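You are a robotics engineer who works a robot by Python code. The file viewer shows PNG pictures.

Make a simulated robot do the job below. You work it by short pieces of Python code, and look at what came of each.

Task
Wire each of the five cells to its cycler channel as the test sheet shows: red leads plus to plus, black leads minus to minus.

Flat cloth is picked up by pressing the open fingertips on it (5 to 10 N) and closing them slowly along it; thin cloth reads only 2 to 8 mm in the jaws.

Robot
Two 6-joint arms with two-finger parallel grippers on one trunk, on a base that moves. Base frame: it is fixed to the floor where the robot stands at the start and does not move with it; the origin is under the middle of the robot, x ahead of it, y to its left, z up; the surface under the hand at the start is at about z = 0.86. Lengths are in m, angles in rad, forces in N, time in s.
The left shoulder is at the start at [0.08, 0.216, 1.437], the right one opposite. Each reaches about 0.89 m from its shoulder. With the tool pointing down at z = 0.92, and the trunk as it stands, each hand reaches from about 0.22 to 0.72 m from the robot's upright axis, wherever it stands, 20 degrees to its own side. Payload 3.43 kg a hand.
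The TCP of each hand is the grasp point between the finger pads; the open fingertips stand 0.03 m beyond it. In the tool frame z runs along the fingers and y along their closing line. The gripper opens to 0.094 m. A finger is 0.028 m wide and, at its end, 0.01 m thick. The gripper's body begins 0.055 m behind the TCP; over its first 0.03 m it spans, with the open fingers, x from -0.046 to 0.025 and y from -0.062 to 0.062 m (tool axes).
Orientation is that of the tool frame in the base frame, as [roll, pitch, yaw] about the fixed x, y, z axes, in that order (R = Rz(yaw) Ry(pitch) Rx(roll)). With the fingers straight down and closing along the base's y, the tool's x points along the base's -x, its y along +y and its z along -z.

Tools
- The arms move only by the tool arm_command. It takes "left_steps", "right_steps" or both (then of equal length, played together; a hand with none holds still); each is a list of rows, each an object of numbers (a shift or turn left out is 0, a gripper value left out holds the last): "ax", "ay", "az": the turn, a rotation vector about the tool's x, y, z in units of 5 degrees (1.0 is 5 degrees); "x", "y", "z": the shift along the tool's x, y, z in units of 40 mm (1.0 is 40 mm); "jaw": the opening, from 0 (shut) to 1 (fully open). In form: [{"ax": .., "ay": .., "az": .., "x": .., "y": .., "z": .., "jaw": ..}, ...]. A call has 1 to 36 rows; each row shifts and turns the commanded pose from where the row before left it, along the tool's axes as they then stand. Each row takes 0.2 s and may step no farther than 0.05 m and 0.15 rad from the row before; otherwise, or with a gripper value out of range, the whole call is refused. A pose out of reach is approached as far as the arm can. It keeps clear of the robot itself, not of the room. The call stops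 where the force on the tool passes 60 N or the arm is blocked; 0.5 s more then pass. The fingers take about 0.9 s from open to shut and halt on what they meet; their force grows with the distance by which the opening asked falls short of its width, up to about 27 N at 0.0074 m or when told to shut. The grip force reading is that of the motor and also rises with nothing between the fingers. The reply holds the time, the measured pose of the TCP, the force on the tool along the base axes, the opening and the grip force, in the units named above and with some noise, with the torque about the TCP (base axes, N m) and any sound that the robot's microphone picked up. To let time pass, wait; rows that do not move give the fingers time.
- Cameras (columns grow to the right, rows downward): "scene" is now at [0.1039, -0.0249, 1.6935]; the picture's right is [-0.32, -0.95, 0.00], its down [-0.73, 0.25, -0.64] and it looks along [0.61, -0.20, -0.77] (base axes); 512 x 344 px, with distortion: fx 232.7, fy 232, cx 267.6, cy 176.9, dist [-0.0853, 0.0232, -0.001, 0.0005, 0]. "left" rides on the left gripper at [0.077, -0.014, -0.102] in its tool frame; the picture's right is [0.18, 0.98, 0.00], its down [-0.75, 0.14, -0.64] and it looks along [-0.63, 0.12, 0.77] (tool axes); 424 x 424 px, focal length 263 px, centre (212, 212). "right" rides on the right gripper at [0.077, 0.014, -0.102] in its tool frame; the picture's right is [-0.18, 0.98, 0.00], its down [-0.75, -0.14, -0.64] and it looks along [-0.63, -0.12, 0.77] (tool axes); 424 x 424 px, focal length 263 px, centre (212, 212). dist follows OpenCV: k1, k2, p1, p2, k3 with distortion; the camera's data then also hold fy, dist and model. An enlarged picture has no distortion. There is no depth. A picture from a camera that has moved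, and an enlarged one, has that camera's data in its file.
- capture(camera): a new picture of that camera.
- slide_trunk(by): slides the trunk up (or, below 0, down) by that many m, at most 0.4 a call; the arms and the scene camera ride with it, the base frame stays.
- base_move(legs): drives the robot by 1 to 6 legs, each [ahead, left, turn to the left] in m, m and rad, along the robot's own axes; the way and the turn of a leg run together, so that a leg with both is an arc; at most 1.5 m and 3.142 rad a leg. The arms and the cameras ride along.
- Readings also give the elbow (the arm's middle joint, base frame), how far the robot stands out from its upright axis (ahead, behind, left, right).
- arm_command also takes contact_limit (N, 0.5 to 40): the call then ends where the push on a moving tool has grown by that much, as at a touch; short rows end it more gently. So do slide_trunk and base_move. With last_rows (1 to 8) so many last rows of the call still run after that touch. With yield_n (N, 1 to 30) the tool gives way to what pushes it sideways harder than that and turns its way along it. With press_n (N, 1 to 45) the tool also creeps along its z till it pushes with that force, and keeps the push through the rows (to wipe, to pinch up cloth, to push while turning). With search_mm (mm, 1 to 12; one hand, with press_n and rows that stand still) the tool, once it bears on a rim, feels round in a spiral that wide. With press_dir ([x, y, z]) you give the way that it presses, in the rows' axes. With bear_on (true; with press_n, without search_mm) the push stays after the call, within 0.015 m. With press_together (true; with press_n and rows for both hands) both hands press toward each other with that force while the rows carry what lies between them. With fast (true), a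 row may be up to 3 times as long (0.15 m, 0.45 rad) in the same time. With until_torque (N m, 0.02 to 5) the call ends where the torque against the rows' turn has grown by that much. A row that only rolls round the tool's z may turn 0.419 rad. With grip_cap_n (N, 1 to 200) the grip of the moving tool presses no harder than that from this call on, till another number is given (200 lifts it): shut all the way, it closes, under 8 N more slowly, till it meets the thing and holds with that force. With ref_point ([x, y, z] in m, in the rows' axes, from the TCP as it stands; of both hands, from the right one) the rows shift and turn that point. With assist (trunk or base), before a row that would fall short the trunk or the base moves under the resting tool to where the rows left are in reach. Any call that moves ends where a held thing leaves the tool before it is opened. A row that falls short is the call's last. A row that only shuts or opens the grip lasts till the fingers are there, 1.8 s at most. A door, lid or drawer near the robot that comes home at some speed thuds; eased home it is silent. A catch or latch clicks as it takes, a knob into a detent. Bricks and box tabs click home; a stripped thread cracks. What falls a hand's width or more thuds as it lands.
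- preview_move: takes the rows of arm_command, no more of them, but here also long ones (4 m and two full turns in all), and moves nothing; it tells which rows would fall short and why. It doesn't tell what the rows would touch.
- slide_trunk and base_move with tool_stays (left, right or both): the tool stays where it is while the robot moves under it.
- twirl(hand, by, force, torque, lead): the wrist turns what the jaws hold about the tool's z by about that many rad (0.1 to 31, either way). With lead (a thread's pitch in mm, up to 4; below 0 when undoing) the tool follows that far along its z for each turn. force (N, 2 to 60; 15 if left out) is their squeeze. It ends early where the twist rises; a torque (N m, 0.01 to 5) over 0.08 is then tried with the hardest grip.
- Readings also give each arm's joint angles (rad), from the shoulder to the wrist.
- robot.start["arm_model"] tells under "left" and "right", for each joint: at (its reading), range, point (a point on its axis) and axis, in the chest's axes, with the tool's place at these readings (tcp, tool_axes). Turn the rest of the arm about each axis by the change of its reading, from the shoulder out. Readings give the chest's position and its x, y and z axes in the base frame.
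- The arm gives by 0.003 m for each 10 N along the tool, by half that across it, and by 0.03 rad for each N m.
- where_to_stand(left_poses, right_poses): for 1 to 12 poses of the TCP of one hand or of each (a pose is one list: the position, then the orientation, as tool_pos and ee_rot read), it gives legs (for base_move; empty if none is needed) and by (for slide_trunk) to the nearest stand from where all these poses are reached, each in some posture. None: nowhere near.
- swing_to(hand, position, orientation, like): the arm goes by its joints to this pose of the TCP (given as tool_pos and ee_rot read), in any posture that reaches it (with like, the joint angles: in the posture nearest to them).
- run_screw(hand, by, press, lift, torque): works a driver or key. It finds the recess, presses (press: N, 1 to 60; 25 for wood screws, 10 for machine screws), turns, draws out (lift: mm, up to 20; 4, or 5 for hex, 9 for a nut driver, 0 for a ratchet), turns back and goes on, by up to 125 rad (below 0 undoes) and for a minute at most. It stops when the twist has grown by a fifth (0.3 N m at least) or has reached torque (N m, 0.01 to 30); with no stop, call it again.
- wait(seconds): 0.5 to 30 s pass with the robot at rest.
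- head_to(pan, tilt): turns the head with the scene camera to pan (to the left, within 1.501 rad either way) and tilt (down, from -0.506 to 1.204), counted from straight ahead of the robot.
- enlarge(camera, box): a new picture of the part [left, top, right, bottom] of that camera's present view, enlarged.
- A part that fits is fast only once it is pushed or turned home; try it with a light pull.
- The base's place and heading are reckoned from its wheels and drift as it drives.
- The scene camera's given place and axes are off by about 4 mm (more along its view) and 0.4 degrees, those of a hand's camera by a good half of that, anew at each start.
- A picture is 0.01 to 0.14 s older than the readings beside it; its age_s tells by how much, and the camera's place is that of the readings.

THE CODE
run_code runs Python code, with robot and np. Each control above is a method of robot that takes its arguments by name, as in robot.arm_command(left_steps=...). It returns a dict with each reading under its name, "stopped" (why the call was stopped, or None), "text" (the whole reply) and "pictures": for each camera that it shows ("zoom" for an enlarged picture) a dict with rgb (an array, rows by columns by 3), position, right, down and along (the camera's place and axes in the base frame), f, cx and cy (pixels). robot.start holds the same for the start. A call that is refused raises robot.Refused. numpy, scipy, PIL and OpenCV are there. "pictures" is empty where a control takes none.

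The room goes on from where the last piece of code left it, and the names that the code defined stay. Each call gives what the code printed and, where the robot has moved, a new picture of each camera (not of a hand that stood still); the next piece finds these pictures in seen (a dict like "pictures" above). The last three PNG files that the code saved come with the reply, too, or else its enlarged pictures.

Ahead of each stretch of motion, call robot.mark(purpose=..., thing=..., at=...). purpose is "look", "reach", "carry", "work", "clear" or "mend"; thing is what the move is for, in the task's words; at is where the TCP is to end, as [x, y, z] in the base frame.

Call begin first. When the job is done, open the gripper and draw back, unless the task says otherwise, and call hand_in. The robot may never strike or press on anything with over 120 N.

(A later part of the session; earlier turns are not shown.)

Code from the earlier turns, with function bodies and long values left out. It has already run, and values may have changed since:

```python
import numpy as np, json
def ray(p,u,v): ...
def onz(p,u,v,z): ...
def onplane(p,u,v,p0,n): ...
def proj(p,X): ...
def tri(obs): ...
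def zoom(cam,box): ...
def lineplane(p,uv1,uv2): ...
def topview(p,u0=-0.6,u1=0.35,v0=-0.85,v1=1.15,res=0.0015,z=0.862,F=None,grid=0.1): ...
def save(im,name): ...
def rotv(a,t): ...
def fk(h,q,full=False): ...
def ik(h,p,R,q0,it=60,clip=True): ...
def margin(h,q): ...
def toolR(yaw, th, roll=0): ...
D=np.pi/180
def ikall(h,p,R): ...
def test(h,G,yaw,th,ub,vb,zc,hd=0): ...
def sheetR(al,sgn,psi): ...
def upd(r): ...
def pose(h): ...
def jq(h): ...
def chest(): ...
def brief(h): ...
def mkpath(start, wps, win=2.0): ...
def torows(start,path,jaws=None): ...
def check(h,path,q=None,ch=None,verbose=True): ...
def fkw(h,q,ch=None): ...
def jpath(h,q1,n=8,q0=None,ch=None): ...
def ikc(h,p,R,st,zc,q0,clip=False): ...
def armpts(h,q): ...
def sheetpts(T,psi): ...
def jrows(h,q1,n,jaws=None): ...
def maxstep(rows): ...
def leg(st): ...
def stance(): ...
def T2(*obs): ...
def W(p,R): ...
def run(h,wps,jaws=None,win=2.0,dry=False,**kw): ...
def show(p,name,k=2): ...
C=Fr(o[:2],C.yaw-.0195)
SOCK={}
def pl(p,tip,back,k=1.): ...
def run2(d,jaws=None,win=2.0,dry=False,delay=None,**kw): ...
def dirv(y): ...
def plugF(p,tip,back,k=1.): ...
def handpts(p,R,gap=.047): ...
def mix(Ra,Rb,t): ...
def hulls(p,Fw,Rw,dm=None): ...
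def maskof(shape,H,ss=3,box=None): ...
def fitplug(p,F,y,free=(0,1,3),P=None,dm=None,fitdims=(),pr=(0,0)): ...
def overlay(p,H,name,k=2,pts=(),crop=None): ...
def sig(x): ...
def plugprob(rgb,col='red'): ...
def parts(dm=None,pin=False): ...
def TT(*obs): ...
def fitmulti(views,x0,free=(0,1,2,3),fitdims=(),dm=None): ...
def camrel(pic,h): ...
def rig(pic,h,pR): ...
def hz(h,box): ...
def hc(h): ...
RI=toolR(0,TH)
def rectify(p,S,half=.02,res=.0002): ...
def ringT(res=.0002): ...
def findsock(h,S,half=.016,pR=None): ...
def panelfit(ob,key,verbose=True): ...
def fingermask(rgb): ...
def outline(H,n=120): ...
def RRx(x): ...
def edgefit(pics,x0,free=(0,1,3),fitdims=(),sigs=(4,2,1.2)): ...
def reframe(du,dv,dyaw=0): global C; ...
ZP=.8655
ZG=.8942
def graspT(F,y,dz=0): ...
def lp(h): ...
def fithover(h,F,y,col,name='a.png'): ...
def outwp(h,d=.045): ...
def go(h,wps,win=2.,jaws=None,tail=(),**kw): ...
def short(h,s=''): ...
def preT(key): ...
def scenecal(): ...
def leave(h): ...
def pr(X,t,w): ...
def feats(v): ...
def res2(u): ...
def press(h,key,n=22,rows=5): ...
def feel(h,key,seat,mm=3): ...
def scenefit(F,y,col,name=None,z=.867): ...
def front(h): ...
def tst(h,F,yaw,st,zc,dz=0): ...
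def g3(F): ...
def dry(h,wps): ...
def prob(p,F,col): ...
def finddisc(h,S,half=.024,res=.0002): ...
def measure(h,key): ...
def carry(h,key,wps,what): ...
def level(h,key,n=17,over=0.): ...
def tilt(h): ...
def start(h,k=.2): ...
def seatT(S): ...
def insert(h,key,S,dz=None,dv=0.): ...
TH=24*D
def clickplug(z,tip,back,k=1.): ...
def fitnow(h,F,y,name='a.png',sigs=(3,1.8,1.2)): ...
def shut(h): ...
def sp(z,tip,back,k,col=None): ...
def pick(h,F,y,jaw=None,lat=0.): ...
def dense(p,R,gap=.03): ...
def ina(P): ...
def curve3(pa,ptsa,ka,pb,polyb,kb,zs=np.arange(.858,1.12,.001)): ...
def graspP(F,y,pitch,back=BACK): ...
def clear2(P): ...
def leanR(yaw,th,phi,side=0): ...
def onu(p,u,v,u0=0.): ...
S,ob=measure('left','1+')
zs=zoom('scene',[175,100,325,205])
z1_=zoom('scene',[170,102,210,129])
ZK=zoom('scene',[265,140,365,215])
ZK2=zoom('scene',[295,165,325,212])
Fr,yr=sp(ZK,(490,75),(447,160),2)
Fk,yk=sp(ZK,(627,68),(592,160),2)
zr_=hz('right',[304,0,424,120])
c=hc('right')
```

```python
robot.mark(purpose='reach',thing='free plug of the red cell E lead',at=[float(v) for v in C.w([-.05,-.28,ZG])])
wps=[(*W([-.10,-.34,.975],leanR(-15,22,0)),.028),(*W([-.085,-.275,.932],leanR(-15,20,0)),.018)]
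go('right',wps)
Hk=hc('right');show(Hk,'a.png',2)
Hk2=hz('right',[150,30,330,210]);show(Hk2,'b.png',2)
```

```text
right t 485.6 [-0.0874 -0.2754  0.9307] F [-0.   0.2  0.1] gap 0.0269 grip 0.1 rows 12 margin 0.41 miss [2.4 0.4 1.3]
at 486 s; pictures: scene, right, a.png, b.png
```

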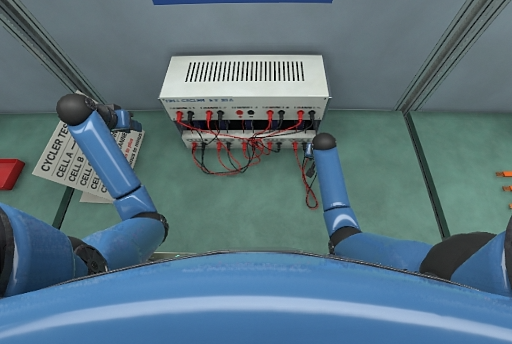

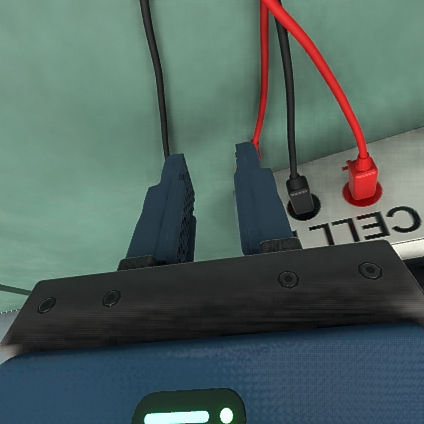

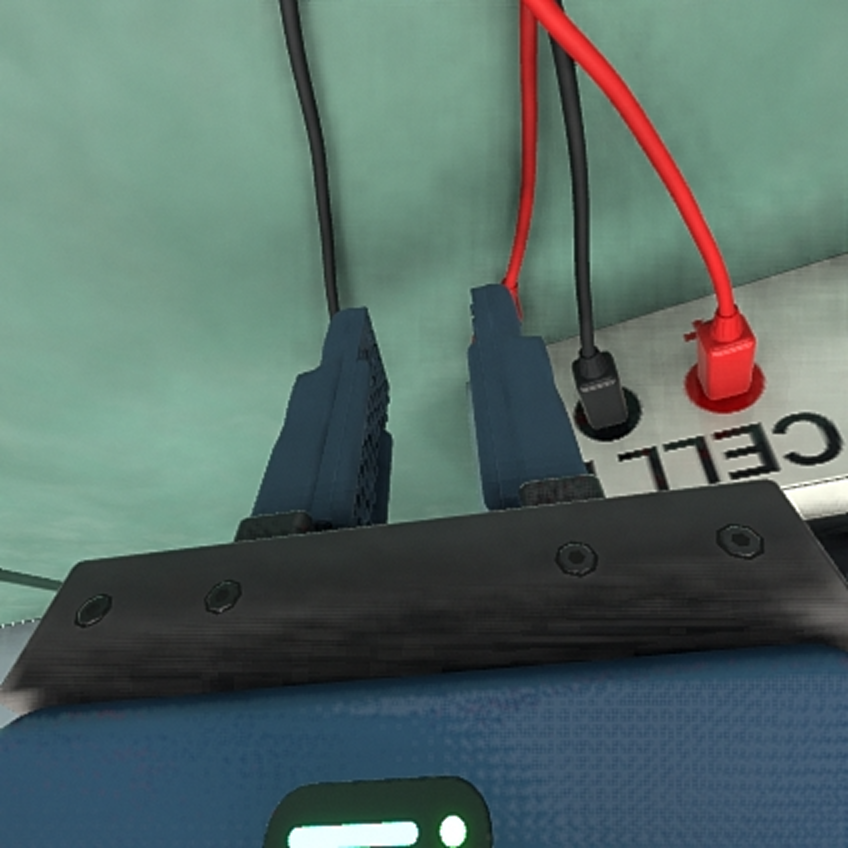

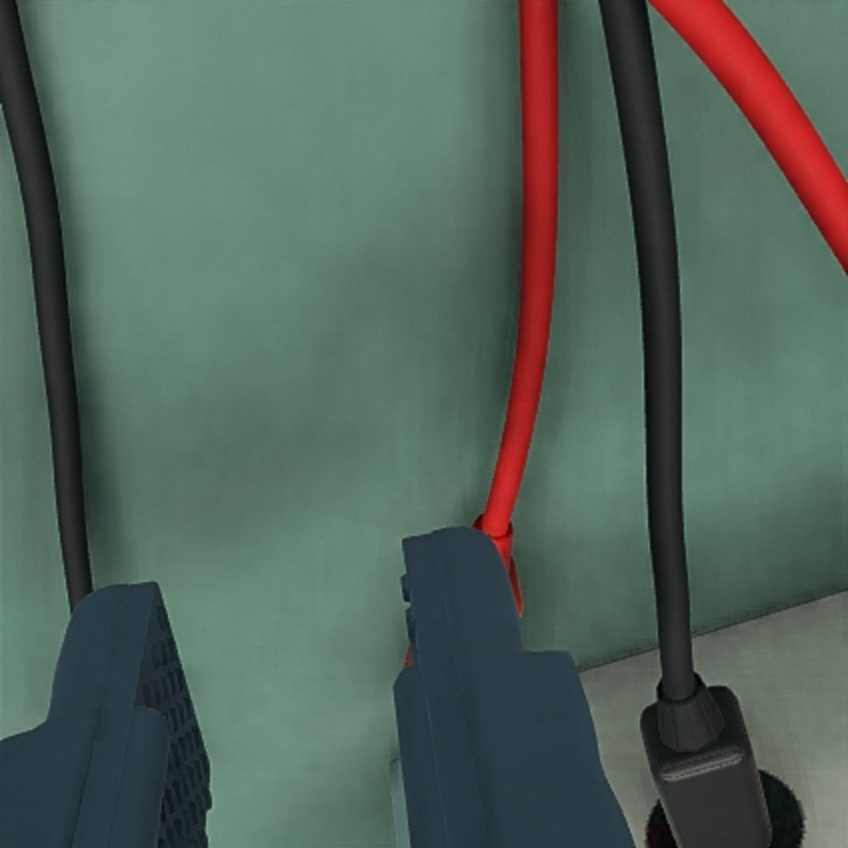

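```python
for uv,z_ in(((497,530),.8665),((520,440),.865),((538,300),.863),((540,150),.862),((540,10),.862)): print('tail',C.l(onz(Hk2,uv[0]/2,uv[1]/2,z_)))
for uv,z_ in(((678,690),.901),((665,520),.898),((662,330),.894),((645,150),.889)): print('E-',C.l(onz(Hk2,uv[0]/2,uv[1]/2,z_)))
for uv in((80,600),(55,300),(10,20)): print('Kb',C.l(onz(Hk2,uv[0]/2,uv[1]/2,.864)))
p,R=lp('right')
print('left finger tip inner rear/front',p+R@[.014,.0135,.03],p+R@[-.014,.0135,.03])
print(proj(Hk2,C.w(p+R@[.014,.0135,.03]))*2)
```

```text
tail [-0.0479 -0.256   0.8665]
tail [-0.0616 -0.2483  0.865 ]
tail [-0.0805 -0.2403  0.863 ]
tail [-0.0985 -0.2351  0.862 ]
tail [-0.1128 -0.2313  0.862 ]
E- [-0.0439 -0.2373  0.901 ]
E- [-0.0732 -0.2331  0.898 ]
E- [-0.0957 -0.2286  0.894 ]
E- [-0.1116 -0.2262  0.889 ]
Kb [-0.0625 -0.3202  0.864 ]
Kb [-0.1088 -0.2933  0.864 ]
Kb [-0.1369 -0.2795  0.864 ]
left finger tip inner rear/front [-0.0866 -0.2618  0.8977] [-0.0612 -0.2685  0.9074]
[[389.6971 529.7858]]
at 486 s; pictures: none, as the robot has not moved
```

```python
R1=leanR(-25,20,0)
wps=[(*W([-.078,-.268,.914],R1),.012),(*W([-.073,-.2533,.912],R1),.009),(*W([-.073,-.2533,.8938],R1),.009)]
go('right',wps,win=1.,contact_limit=5)
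Hk2=hz('right',[130,70,310,250]);show(Hk2,'a.png',2)
```

```text
right t 488.0 [-0.0742 -0.253   0.907 ] F [-0.9 -1.4  1.6] gap 0.0265 grip 0.1 rows 7 margin 0.73 miss [  1.2  -0.3 -13.2]
   > stopped in row 6 (right hand): the force on the tool changed by as much as was asked; the commanded pose now lies on the row's line, as far along as the tool got
at 488 s; pictures: scene, right, a.png
```

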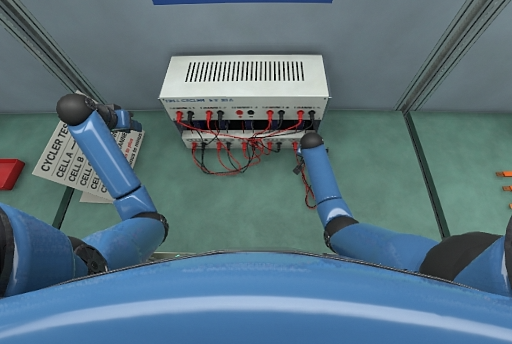

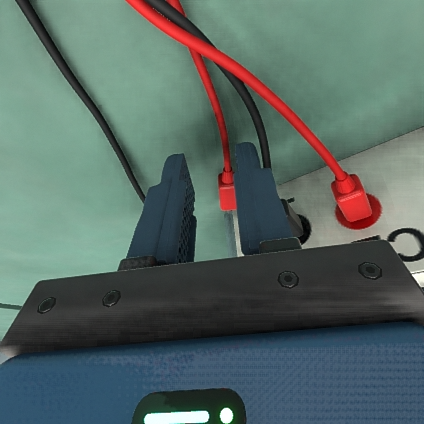

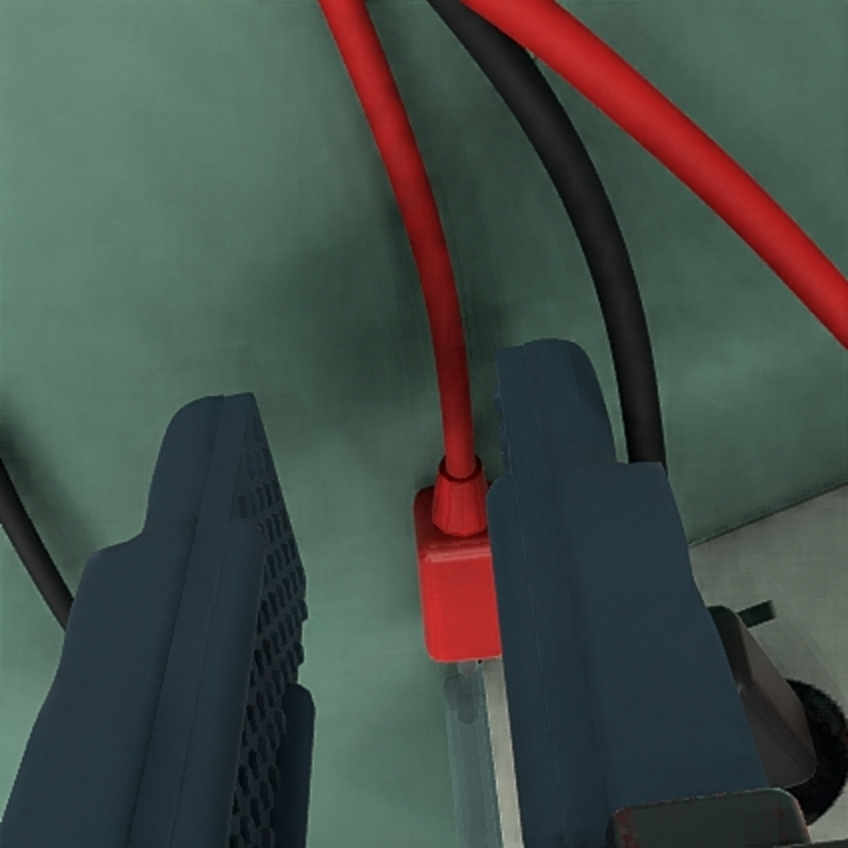

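```python
p,R=lp('right');e=dirv(-22*D)
w1=p-e*.014+[0,0,.001];w2=w1.copy();w2[2]=.8938
go('right',[(*W(w1,R1),.009),(*W(w2,R1),.007)],win=1.,contact_limit=6)
Hk2=hz('right',[130,70,310,250]);show(Hk2,'a.png',2)
```

```text
right t 489.6 [-0.086  -0.248   0.8942] F [-0.9  0.3  0.3] gap 0.0267 grip 0.0 rows 5 margin 0.76 miss [-1.2  0.3 -0.4]
at 490 s; pictures: scene, right, a.png
```

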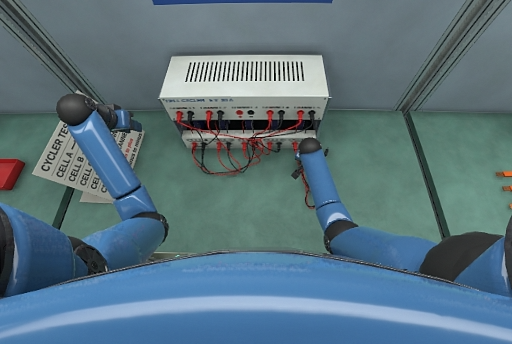

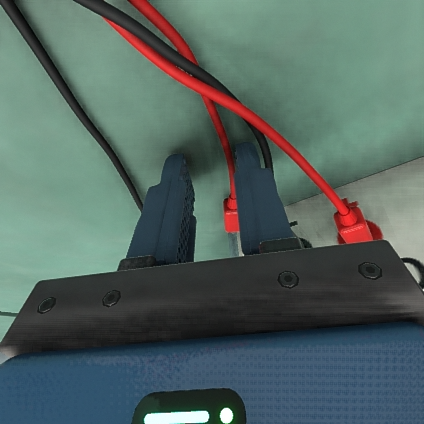

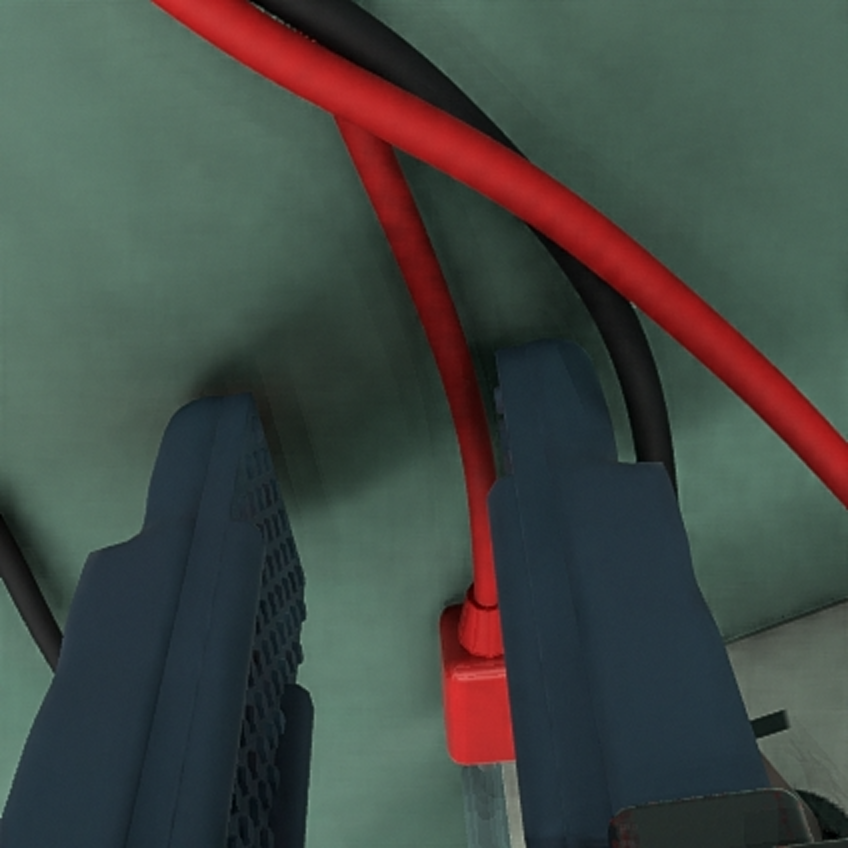

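```python
p,R=lp('right')
go('right',[(*W([p[0]+.001,p[1]-.027,.8935],leanR(-22,20,0)),.009)],win=1.5)
Hk2=hz('right',[130,90,290,250]);show(Hk2,'a.png',2)
ZK=zoom('scene',[285,135,345,180]);show(ZK,'b.png',2)
```

```text
right t 490.9 [-0.0847 -0.2749  0.8925] F [-0.5 -0.3  0.1] gap 0.0268 grip 0.5 rows 5 margin 0.81 miss [-0.2 -0.1  1. ]
at 491 s; pictures: scene, right, a.png, b.png
```

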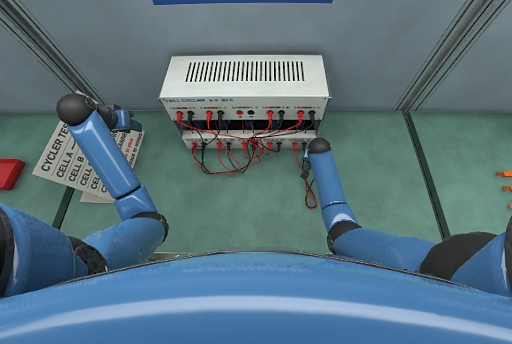

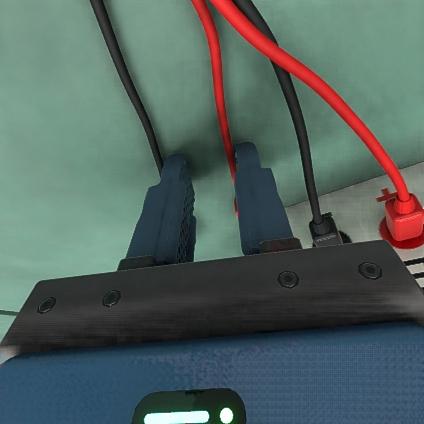

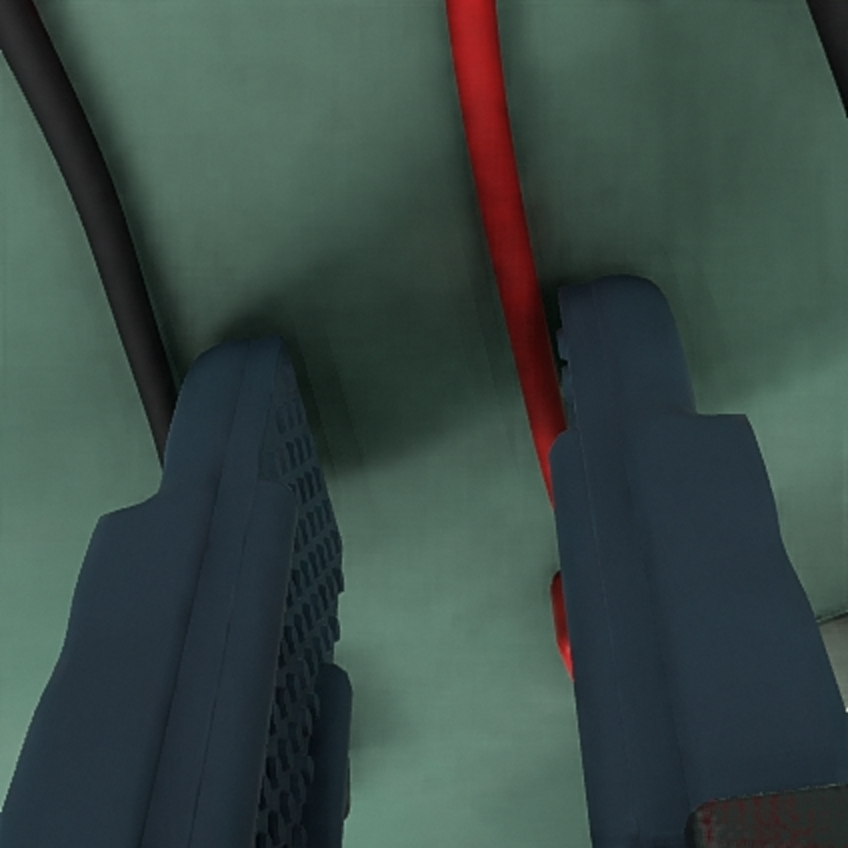

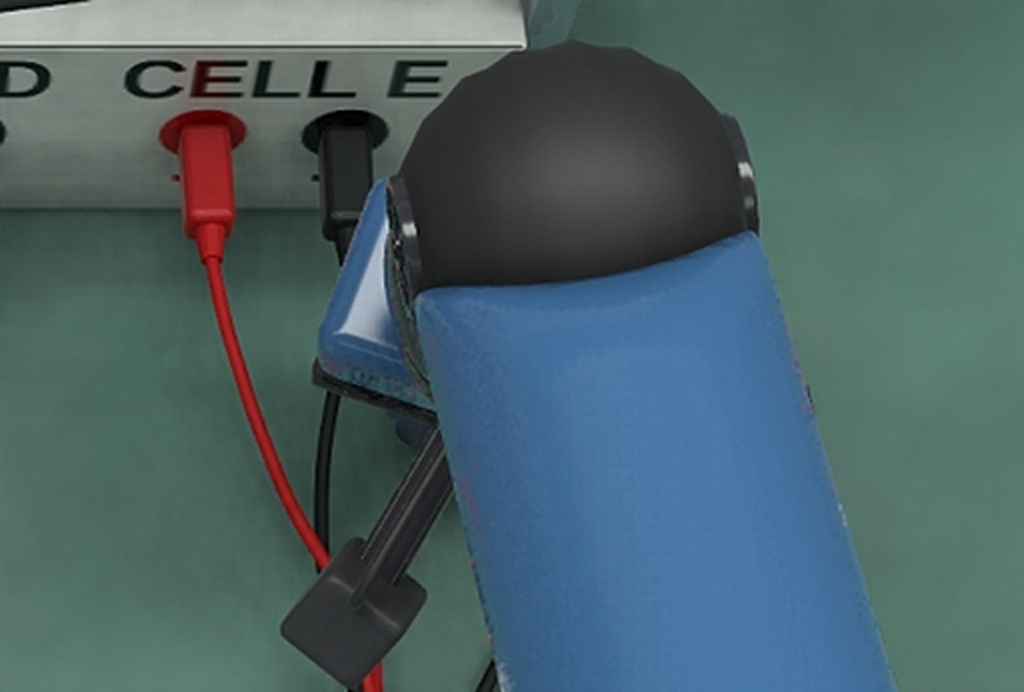

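```python
for uv,z_ in(((553,578),.861),((556,640),.872),((572,678),.872),((530,380),.864),((552,500),.865)): print(C.l(onz(Hk2,uv[0]/2,uv[1]/2,z_)))
p,R=lp('right')
go('right',[(*W([p[0]+.003,p[1]-.010,.8935],leanR(-14,21,0)),.008),(*W([p[0]+.010,p[1]-.003,.8965],leanR(-9,TH/D,0)),.008)],win=1.)
Hk2=hz('right',[130,90,290,250]);show(Hk2,'a.png',2)
```

```text
[-0.0349 -0.2858  0.861 ]
[-0.0373 -0.2854  0.872 ]
[-0.0271 -0.2884  0.872 ]
[-0.0745 -0.2678  0.864 ]
[-0.0555 -0.2754  0.865 ]
right t 492.9 [-0.0761 -0.2789  0.8966] F [-0.3  0.5  0. ] gap 0.0268 grip 0.0 rows 4 margin 0.84 miss [ 1.3  1.  -0.1]
at 493 s; pictures: scene, right, a.png
```

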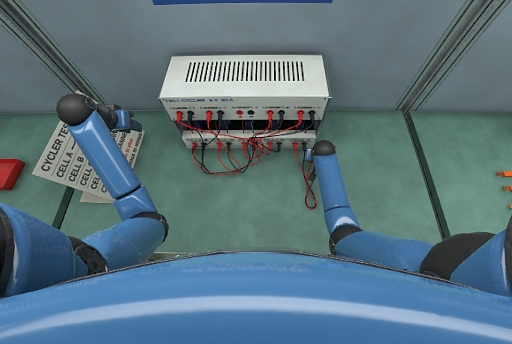

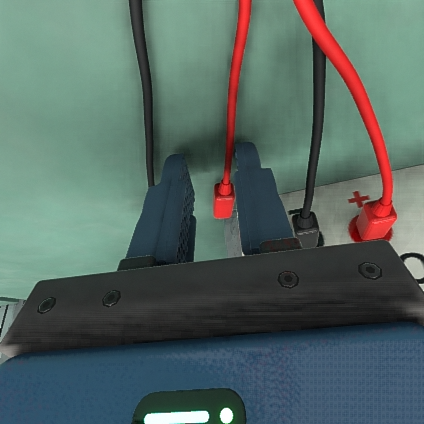

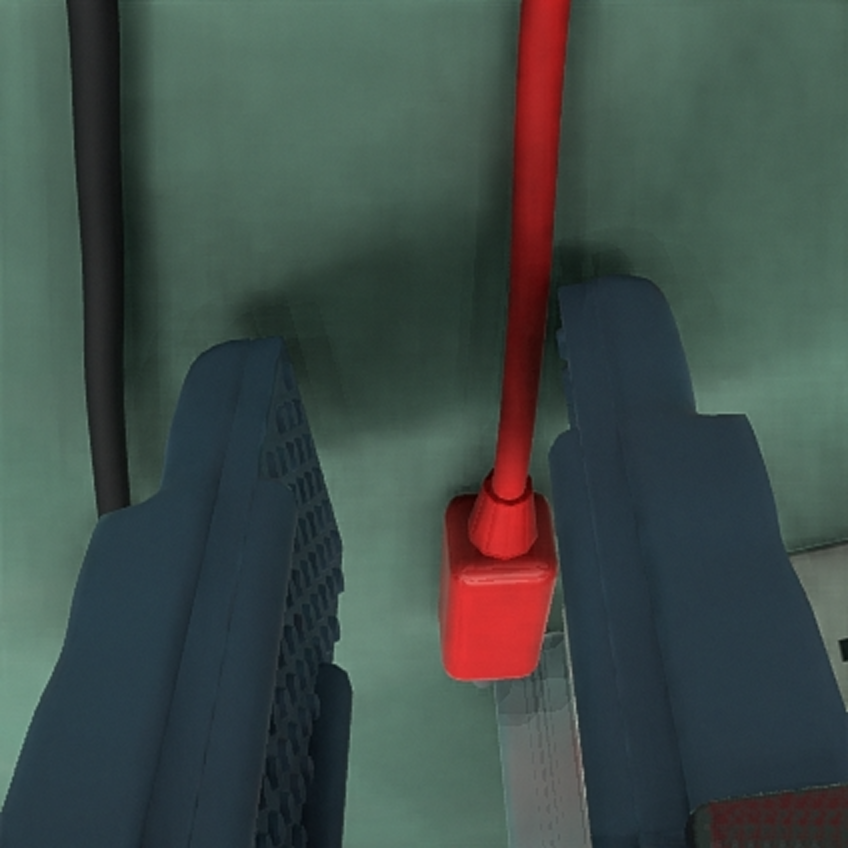

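```python
F1=C.l(onz(Hk2,492/2,640/2,.8665))
r=edgefit([Hk2],np.r_[F1,-20*D,0,0],free=(0,1,2,3,4,5),sigs=(4,2.5,1.5,1.2));x=r[0];print(x[:3],x[3:]/D,r[3])
r2=edgefit([Hk2],np.r_[x[:2],ZP,x[3]],free=(0,1,3),sigs=(3,1.8,1.2));print(r2[0][:3],r2[0][3]/D,r2[3]);F=r2[0][:3];y=r2[0][3]
_=overlay(Hk2,r2[2][0],'a.png',1.5)
pg,Rg=graspT(F,y);print(pg)
for xx in(.014,-.014): print('outer face',pg+Rg@[xx,.0135+.02,-.005],'right tip',pg+Rg@[xx,-.0235,.03])
for uv in((110,500),(100,250)): print('Kb',C.l(onz(Hk2,uv[0]/2,uv[1]/2,.864)))
```

```text
[-0.0044 -0.293   0.8668] [-19.7435   1.0428  -0.2625] 0.5106764367878582
[-0.0017 -0.2937  0.8655] -20.059674739035014 0.5012554464878092
[-0.0351 -0.2815  0.8942]
outer face [-0.0375 -0.245   0.8931] right tip [-0.0437 -0.3034  0.8611]
outer face [-0.0135 -0.2538  0.9045] right tip [-0.0197 -0.3122  0.8725]
Kb [-0.0575 -0.3253  0.864 ]
Kb [-0.0959 -0.3039  0.864 ]
at 493 s; pictures: a.png
```

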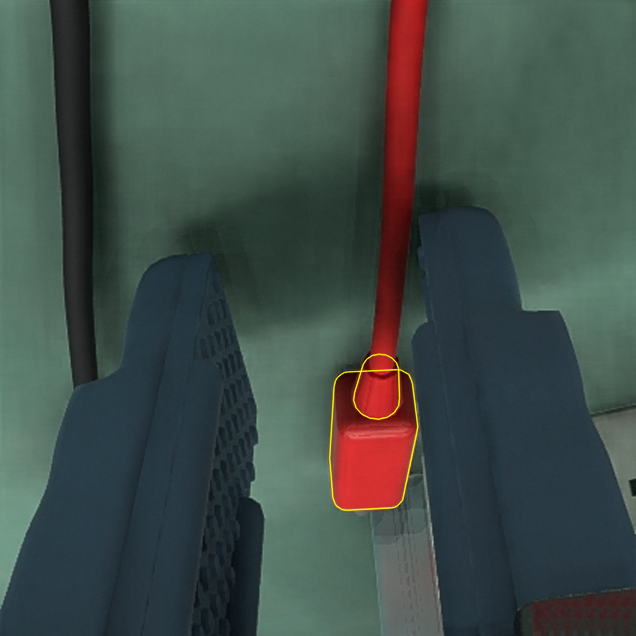

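```python
F=np.array([-.0035,-.2932,ZP]);y=-19*D
pg,Rg=graspT(F,y);pg=pg-dirv(y+np.pi/2)*.0025
go('right',[(*W(pg+[-.018,.004,.002],Rg),.012),(*W(pg,Rg),.009)],win=1.5,contact_limit=5)
F,y=fitnow('right',F,y,'a.png')
```

```text
right t 494.9 [-0.0382 -0.283   0.8932] F [ 0.2 -0.1  0.6] gap 0.0268 grip 0.1 rows 6 margin 0.93 miss [ 0.4 -1.   1. ]
plug [-0.0028 -0.2926  0.8655] yaw -20.7 edge 0.58 ahead 0.0366 lat 0.0025
at 495 s; pictures: scene, right, a.png
```

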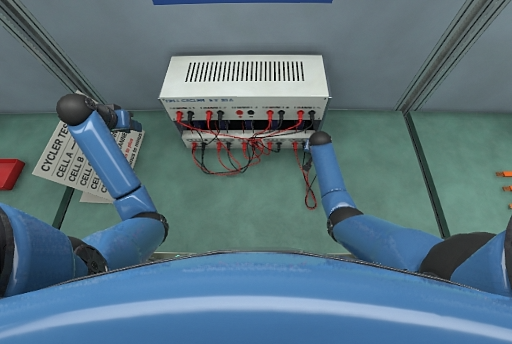

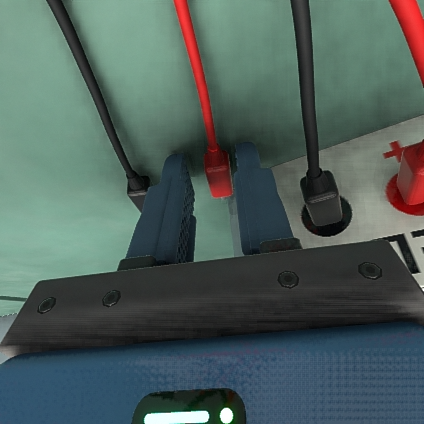

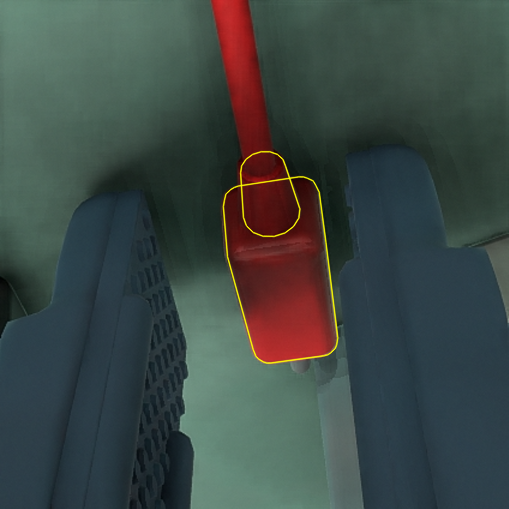

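```python
shut('right');save(front('right'),'a.png')
robot.mark(purpose='carry',thing='red cell E lead to channel 3 plus',at=[float(v) for v in C.w(seatT(SOCK['3+']))])
w1=[(*W([-.07,-.292,.925],leanR(-19,TH/D,0)),.016),(*W([-.14,-.32,1.0],leanR(-15,TH/D,0)),.024),(*W([-.20,-.24,1.08],leanR(-5,25,0)),.026)]
w2=[(*W([-.17,-.08,1.12],leanR(0,26,0)),.026),(*W([-.11,.012,1.124],RI),.024)]
P=run2({'right':w1+w2+[(*W(preT('3+'),RI),.015)]},dry=True);print(clear2(P))
go('right',w1)
ZK=zoom('scene',[245,130,365,220]);show(ZK,'b.png',2)
```

```text
right t 495.6 [-0.0369 -0.2837  0.8943] F [ 0.7 -0.2  0. ] gap 0.0131 grip 27.0 
right rows 29 max err 0.0000 min margins [1.21 1.07 0.36 2.6  0.2  2.43] max dq 0.11 end q [-0.63  0.55  1.47 -0.24 -1.67  0.56]
29 every row is in reach
[0.206 0.219 0.195 0.212]
right t 499.1 [-0.2009 -0.2383  1.0781] F [-0.7 -0.   0.1] gap 0.013 grip 26.7 rows 15 margin 0.31 miss [ 0.9 -1.7  1.9]
at 499 s; pictures: scene, right, a.png, b.png
```

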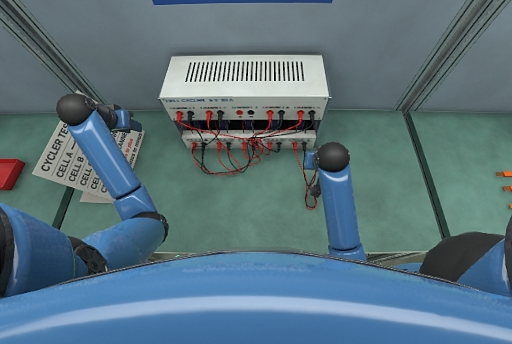

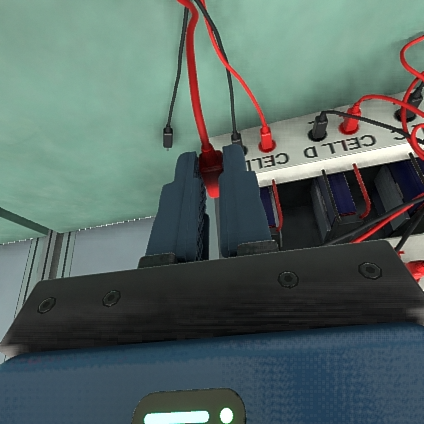

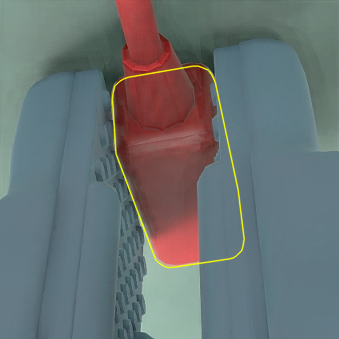

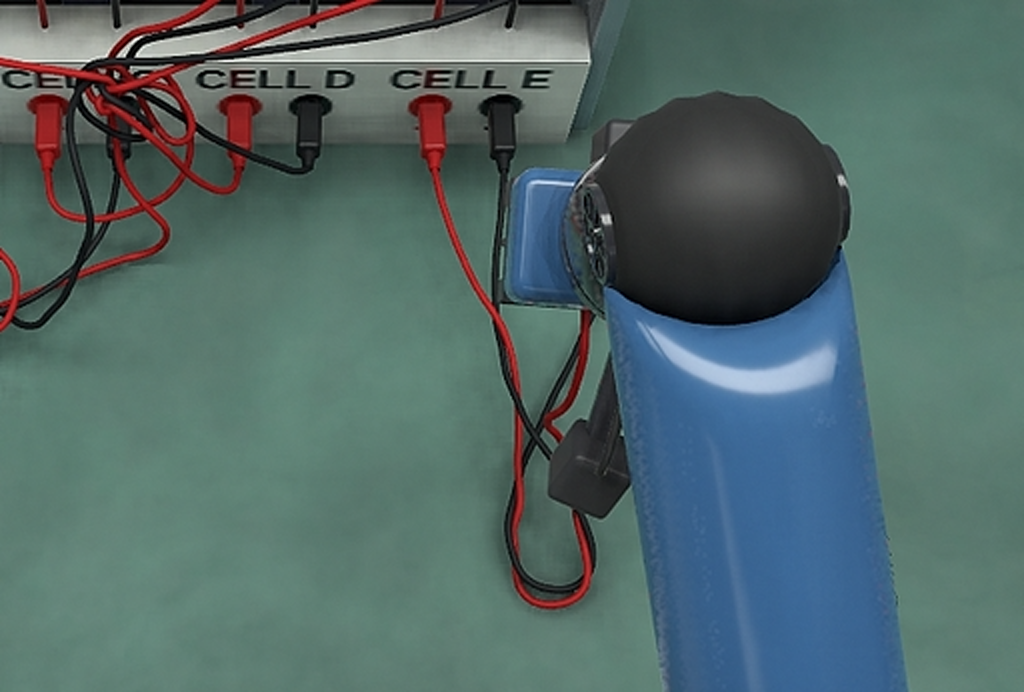

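```python
S=carry('right','3+',w2,'red cell E lead to channel 3 plus');print(S)
ZK=zoom('scene',[235,120,365,220]);show(ZK,'b.png',2)
```

```text
right t 502.6 [-0.0678  0.0192  1.125 ] F [-0.   1.3 -1.1] gap 0.013 grip 26.9 rows 16 margin 0.20 miss [ 0.3  0.8 -0.6]
{'2+': [-0.3, -1.9, 0.68], '2-': [-0.5, -2.5, 0.55], '3+': [-0.9, -2.8, 0.32], '4+': [-1.8, -3.3, 0.72], '4-': [-2.6, -3.5, 0.51]}
panel 3+ ['2+', '2-', '3+', '4+', '4-'] socket [-0.0013  0.0192  1.096 ] off [-0.0013 -0.0008 -0.002 ] yaw -0.0040 roll 0.0032 rms mm 0.08
[-0.0013  0.0192  1.096 ]
at 503 s; pictures: scene, right, a.png, b.png
```

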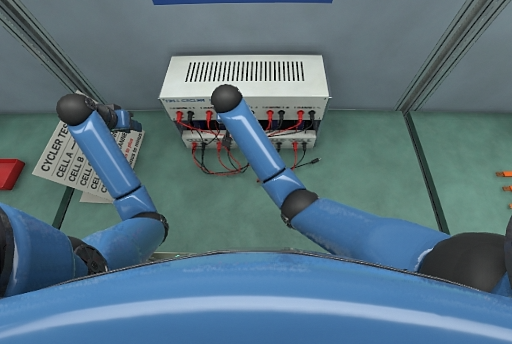

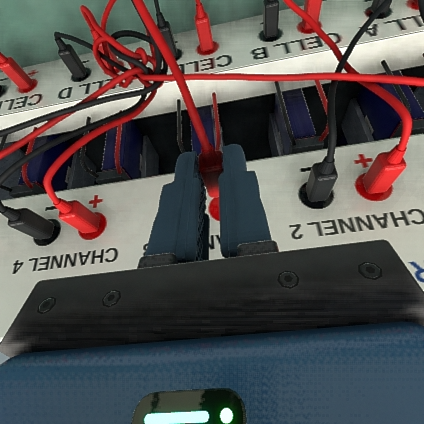

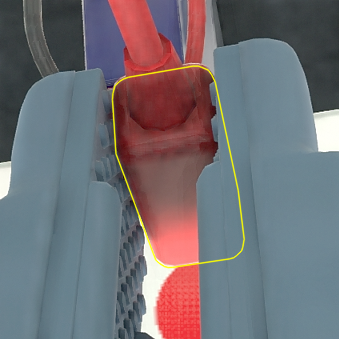

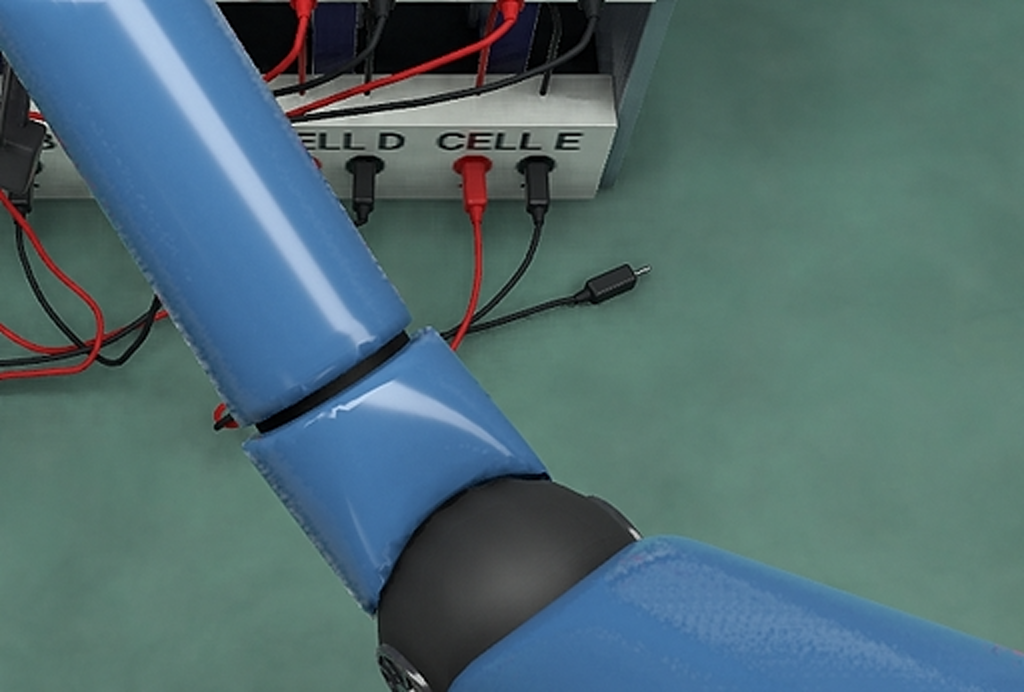

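```python
ok=insert('right','3+',S,dz=0.)
ZK=zoom('scene',[235,120,365,220]);show(ZK,'b.png',2)
```

```text
lined up, mm [-19.5  -1.3  -0.2]
right t 505.2 [-0.0474  0.0208  1.1243] F [-5.7 -0.1  0.6] gap 0.013 grip 26.9 vs seat mm [-14.6   1.5   1.9] tilt [-0.004  0.015  0.004]
   > stopped in row 6 (right hand): the force on the tool changed by as much as was asked; the commanded pose now lies on the row's line, as far along as the tool got
right t 509.8 [-0.038   0.0194  1.122 ] F [-4.  -0.2  1.8] gap 0.013 grip 27.2 felt; vs seat mm [-5.2  0.2 -0.4] tilt [-0.015  0.003 -0.019]
   > the right tool went since the first touch: [0.0088, -0.0028, -0.0018]
   > stopped in row 5 (right hand): it sank and bears again, or is held from two sides; the commanded pose is now the measured one
right t 511.2 [-0.0327  0.0192  1.1225] F [-12.8  -1.    1.2] gap 0.013 grip 26.8 levelled; tilt [-0.001  0.007 -0.001]
   > heard: snap
SNAP
at 511 s; pictures: scene, right, left, a.png, b.png
```

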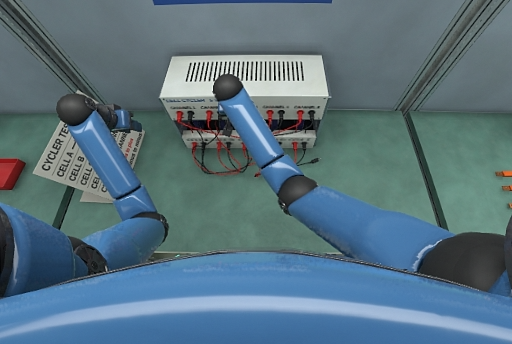

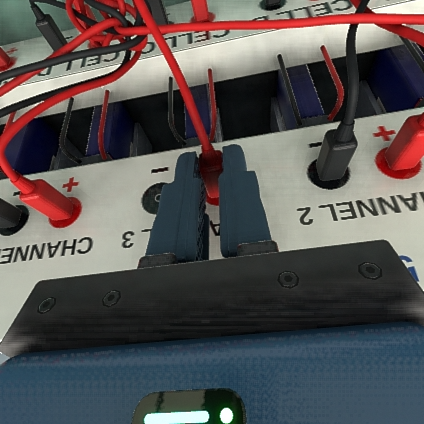

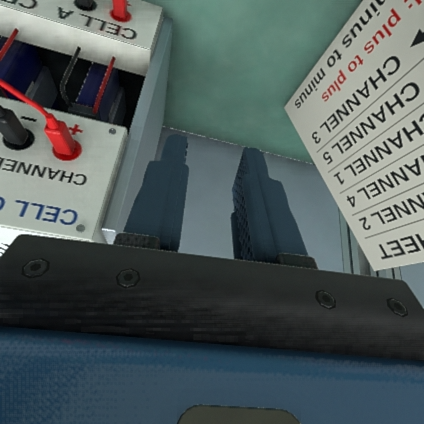

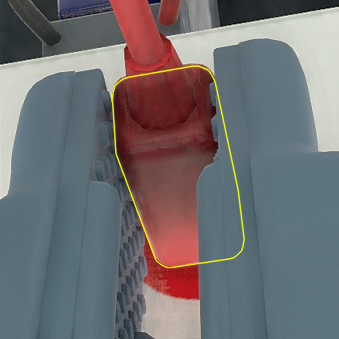

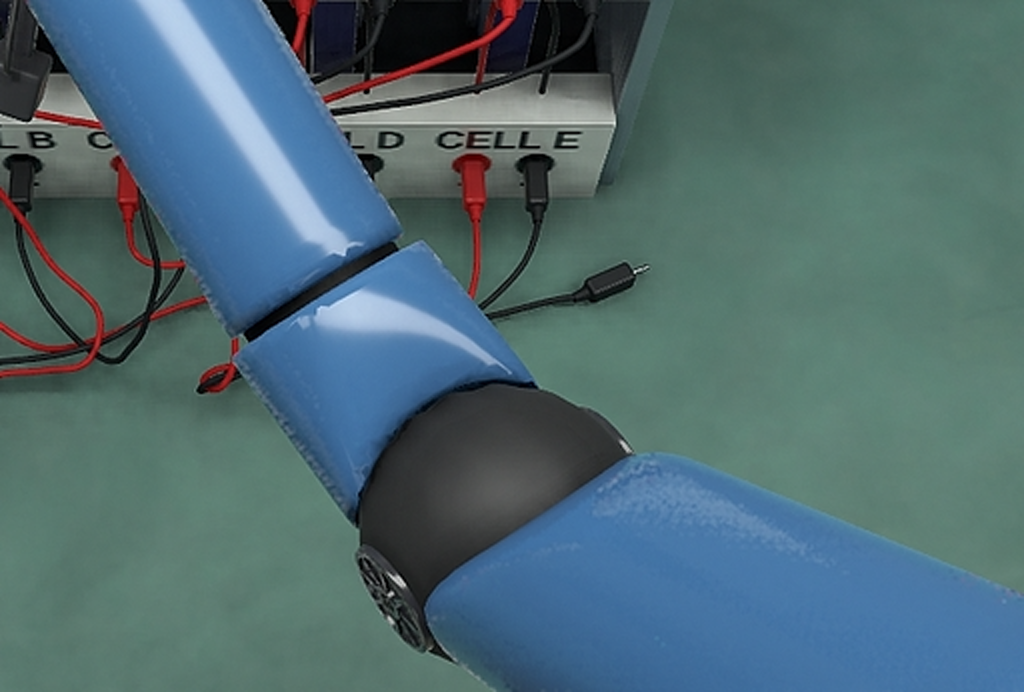

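```python
F,y=sp(ZK,(650,267),(575,298),2);print(F,y/D)
pg,Rg=graspT(F,y+8*D)
robot.mark(purpose='clear',thing='red plug in channel 3 plus',at=[float(v) for v in outwp('right',.045)[0]])
leave('right')
robot.mark(purpose='reach',thing='free plug of the black cell E lead',at=[float(v) for v in C.w(pg)])
wps=[outwp('right',.045),(*W([-.12,-.08,1.165],leanR(-5,0,28)),.03),(*W([-.15,-.24,1.07],leanR(-35,8,20)),.032),(*W(pg+[-.022,-.004,.045],leanR(y/D+10,20,7)),.022)]
qs,es=dry('right',wps+[(*W(pg,Rg),.012)])
go('right',wps)
F,y=fithover('right',F,y,'black')
ZK=zoom('scene',[225,110,345,210]);show(ZK,'b.png',2)
```

```text
[-0.0626 -0.2993  0.8655] -65.48686241385421
right t 512.1 [-0.0359  0.019   1.121 ] F [-0.2  0.6 -0.1] gap 0.0268 grip 0.0 
right rows 25 max err 0.0000 min margins [1.26 1.17 0.51 2.46 0.17 1.71] max dq 0.13 end q [-0.2   0.32  1.1  -0.41 -1.29  1.29]
right t 516.8 [-0.101  -0.2755  0.9406] F [ 0.7  0.4 -0.1] gap 0.0268 grip 0.1 rows 21 margin 0.17 miss [-2.7  2.2 -1.4]
plug [-0.0592 -0.3019  0.8655] yaw -65.1 moved [ 0.0034 -0.0026] 0.4 fill 0.85 edge 0.71
at 517 s; pictures: scene, right, a.png, b.png
```

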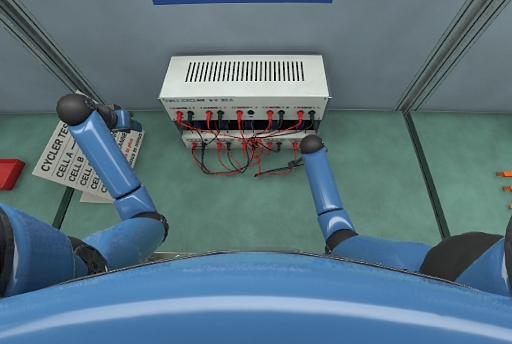

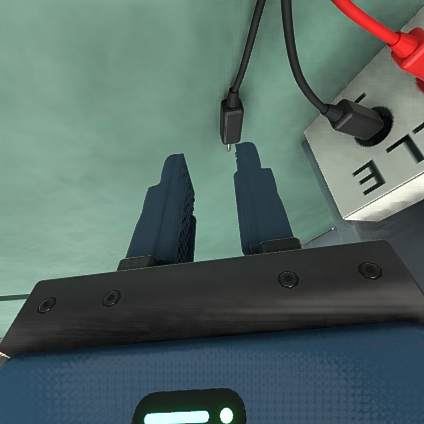

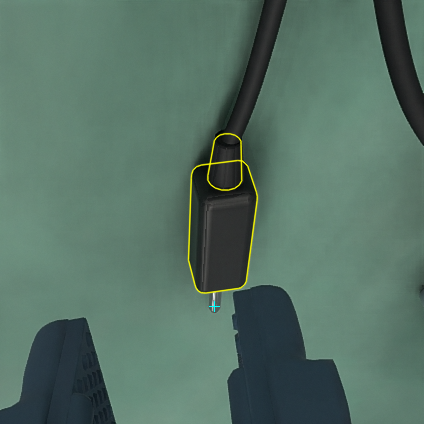

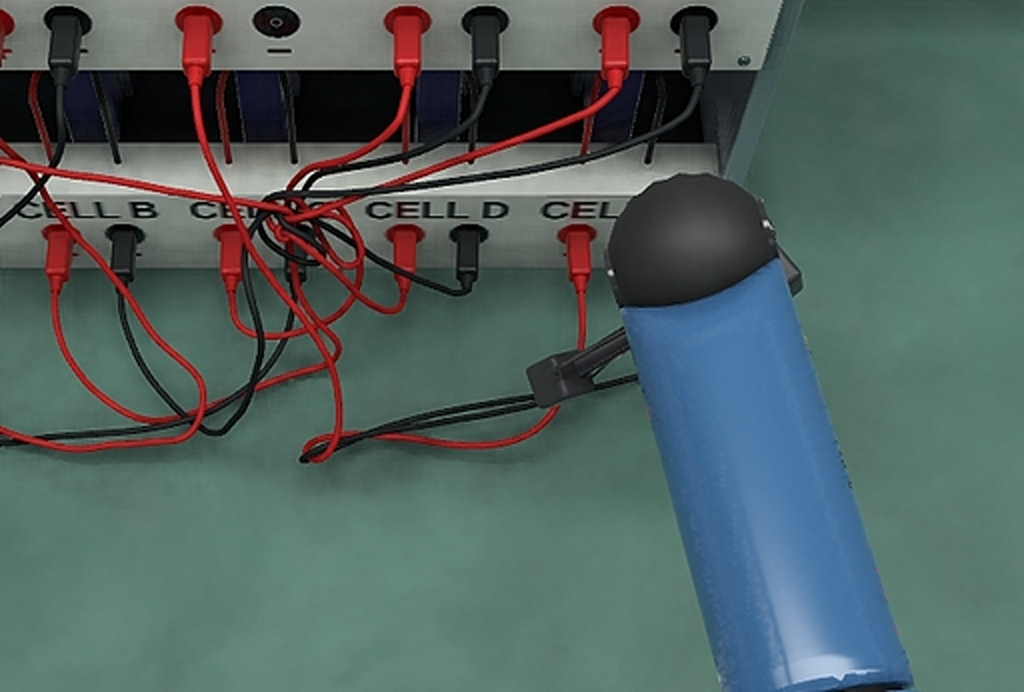

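```python
pg,Rg=graspT(F,y);Rg=toolR(y+3*D,TH);pg=pg-dirv(y+np.pi/2)*.002
go('right',[(*W(pg+[-.003,0,.02],Rg),.016),(*W(pg,Rg),.012)],win=1.5)
F,y=fitnow('right',F,y,'a.png')
p,R=lp('right');ah=(F-p)@dirv(y)
if .034<ah<.038:
    shut('right');save(front('right'),'b.png')
```

```text
right t 518.6 [-0.0762 -0.2688  0.8934] F [0.7 0.8 0.5] gap 0.0268 grip 0.0 rows 6 margin 0.63 miss [ 0.2 -1.7  0.8]
plug [-0.0604 -0.3014  0.8655] yaw -64.9 edge 0.64 ahead 0.0362 lat 0.0006
right t 519.3 [-0.0759 -0.2686  0.8932] F [ 0.6 -0.4  0. ] gap 0.0129 grip 27.1
at 519 s; pictures: scene, right, a.png, b.png
```

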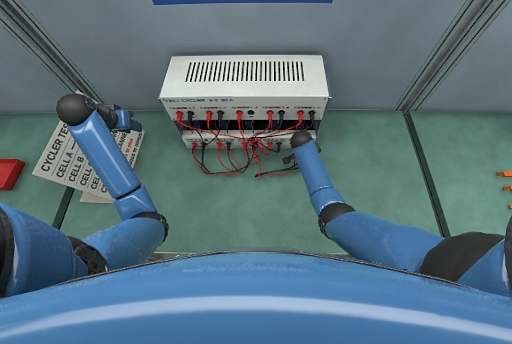

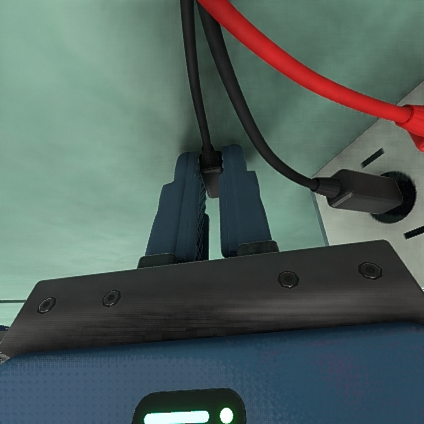

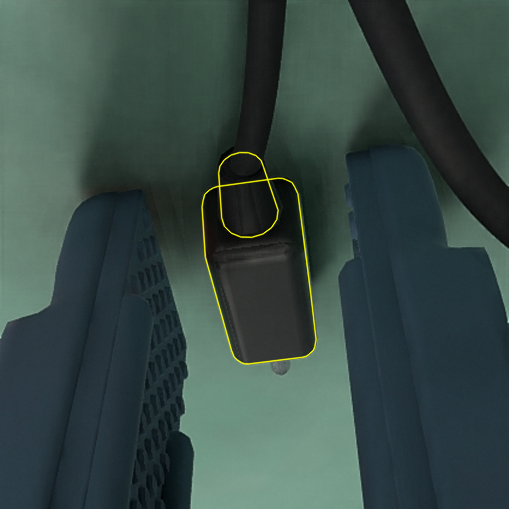

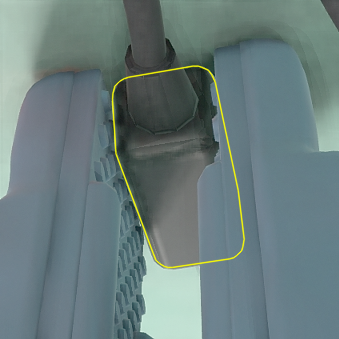

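```python
wps=[(*W([-.10,-.28,.935],leanR(-54,22,4)),.018),(*W([-.155,-.245,1.03],leanR(-30,12,16)),.026),(*W([-.165,-.12,1.11],leanR(-6,2,25)),.026),(*W([-.125,-.03,1.124],RI),.024)]
qs,es=dry('right',wps+[(*W(preT('3-'),RI),.015)])
robot.mark(purpose='carry',thing='black cell E lead to channel 3 minus',at=[float(v) for v in C.w(seatT(SOCK['3-']))])
go('right',wps)
ZK=zoom('scene',[225,110,345,210]);show(ZK,'b.png',2)
```

```text
right rows 23 max err 0.0000 min margins [1.26 1.13 0.5  2.45 0.22 1.65] max dq 0.14 end q [-0.57  0.49  1.57 -0.22 -1.7   0.5 ]
right t 523.6 [-0.1257 -0.0312  1.1237] F [-0.5  0.3 -0.6] gap 0.0128 grip 26.8 rows 20 margin 0.22 miss [0.7 1.2 0.3]
at 524 s; pictures: scene, right, b.png
```

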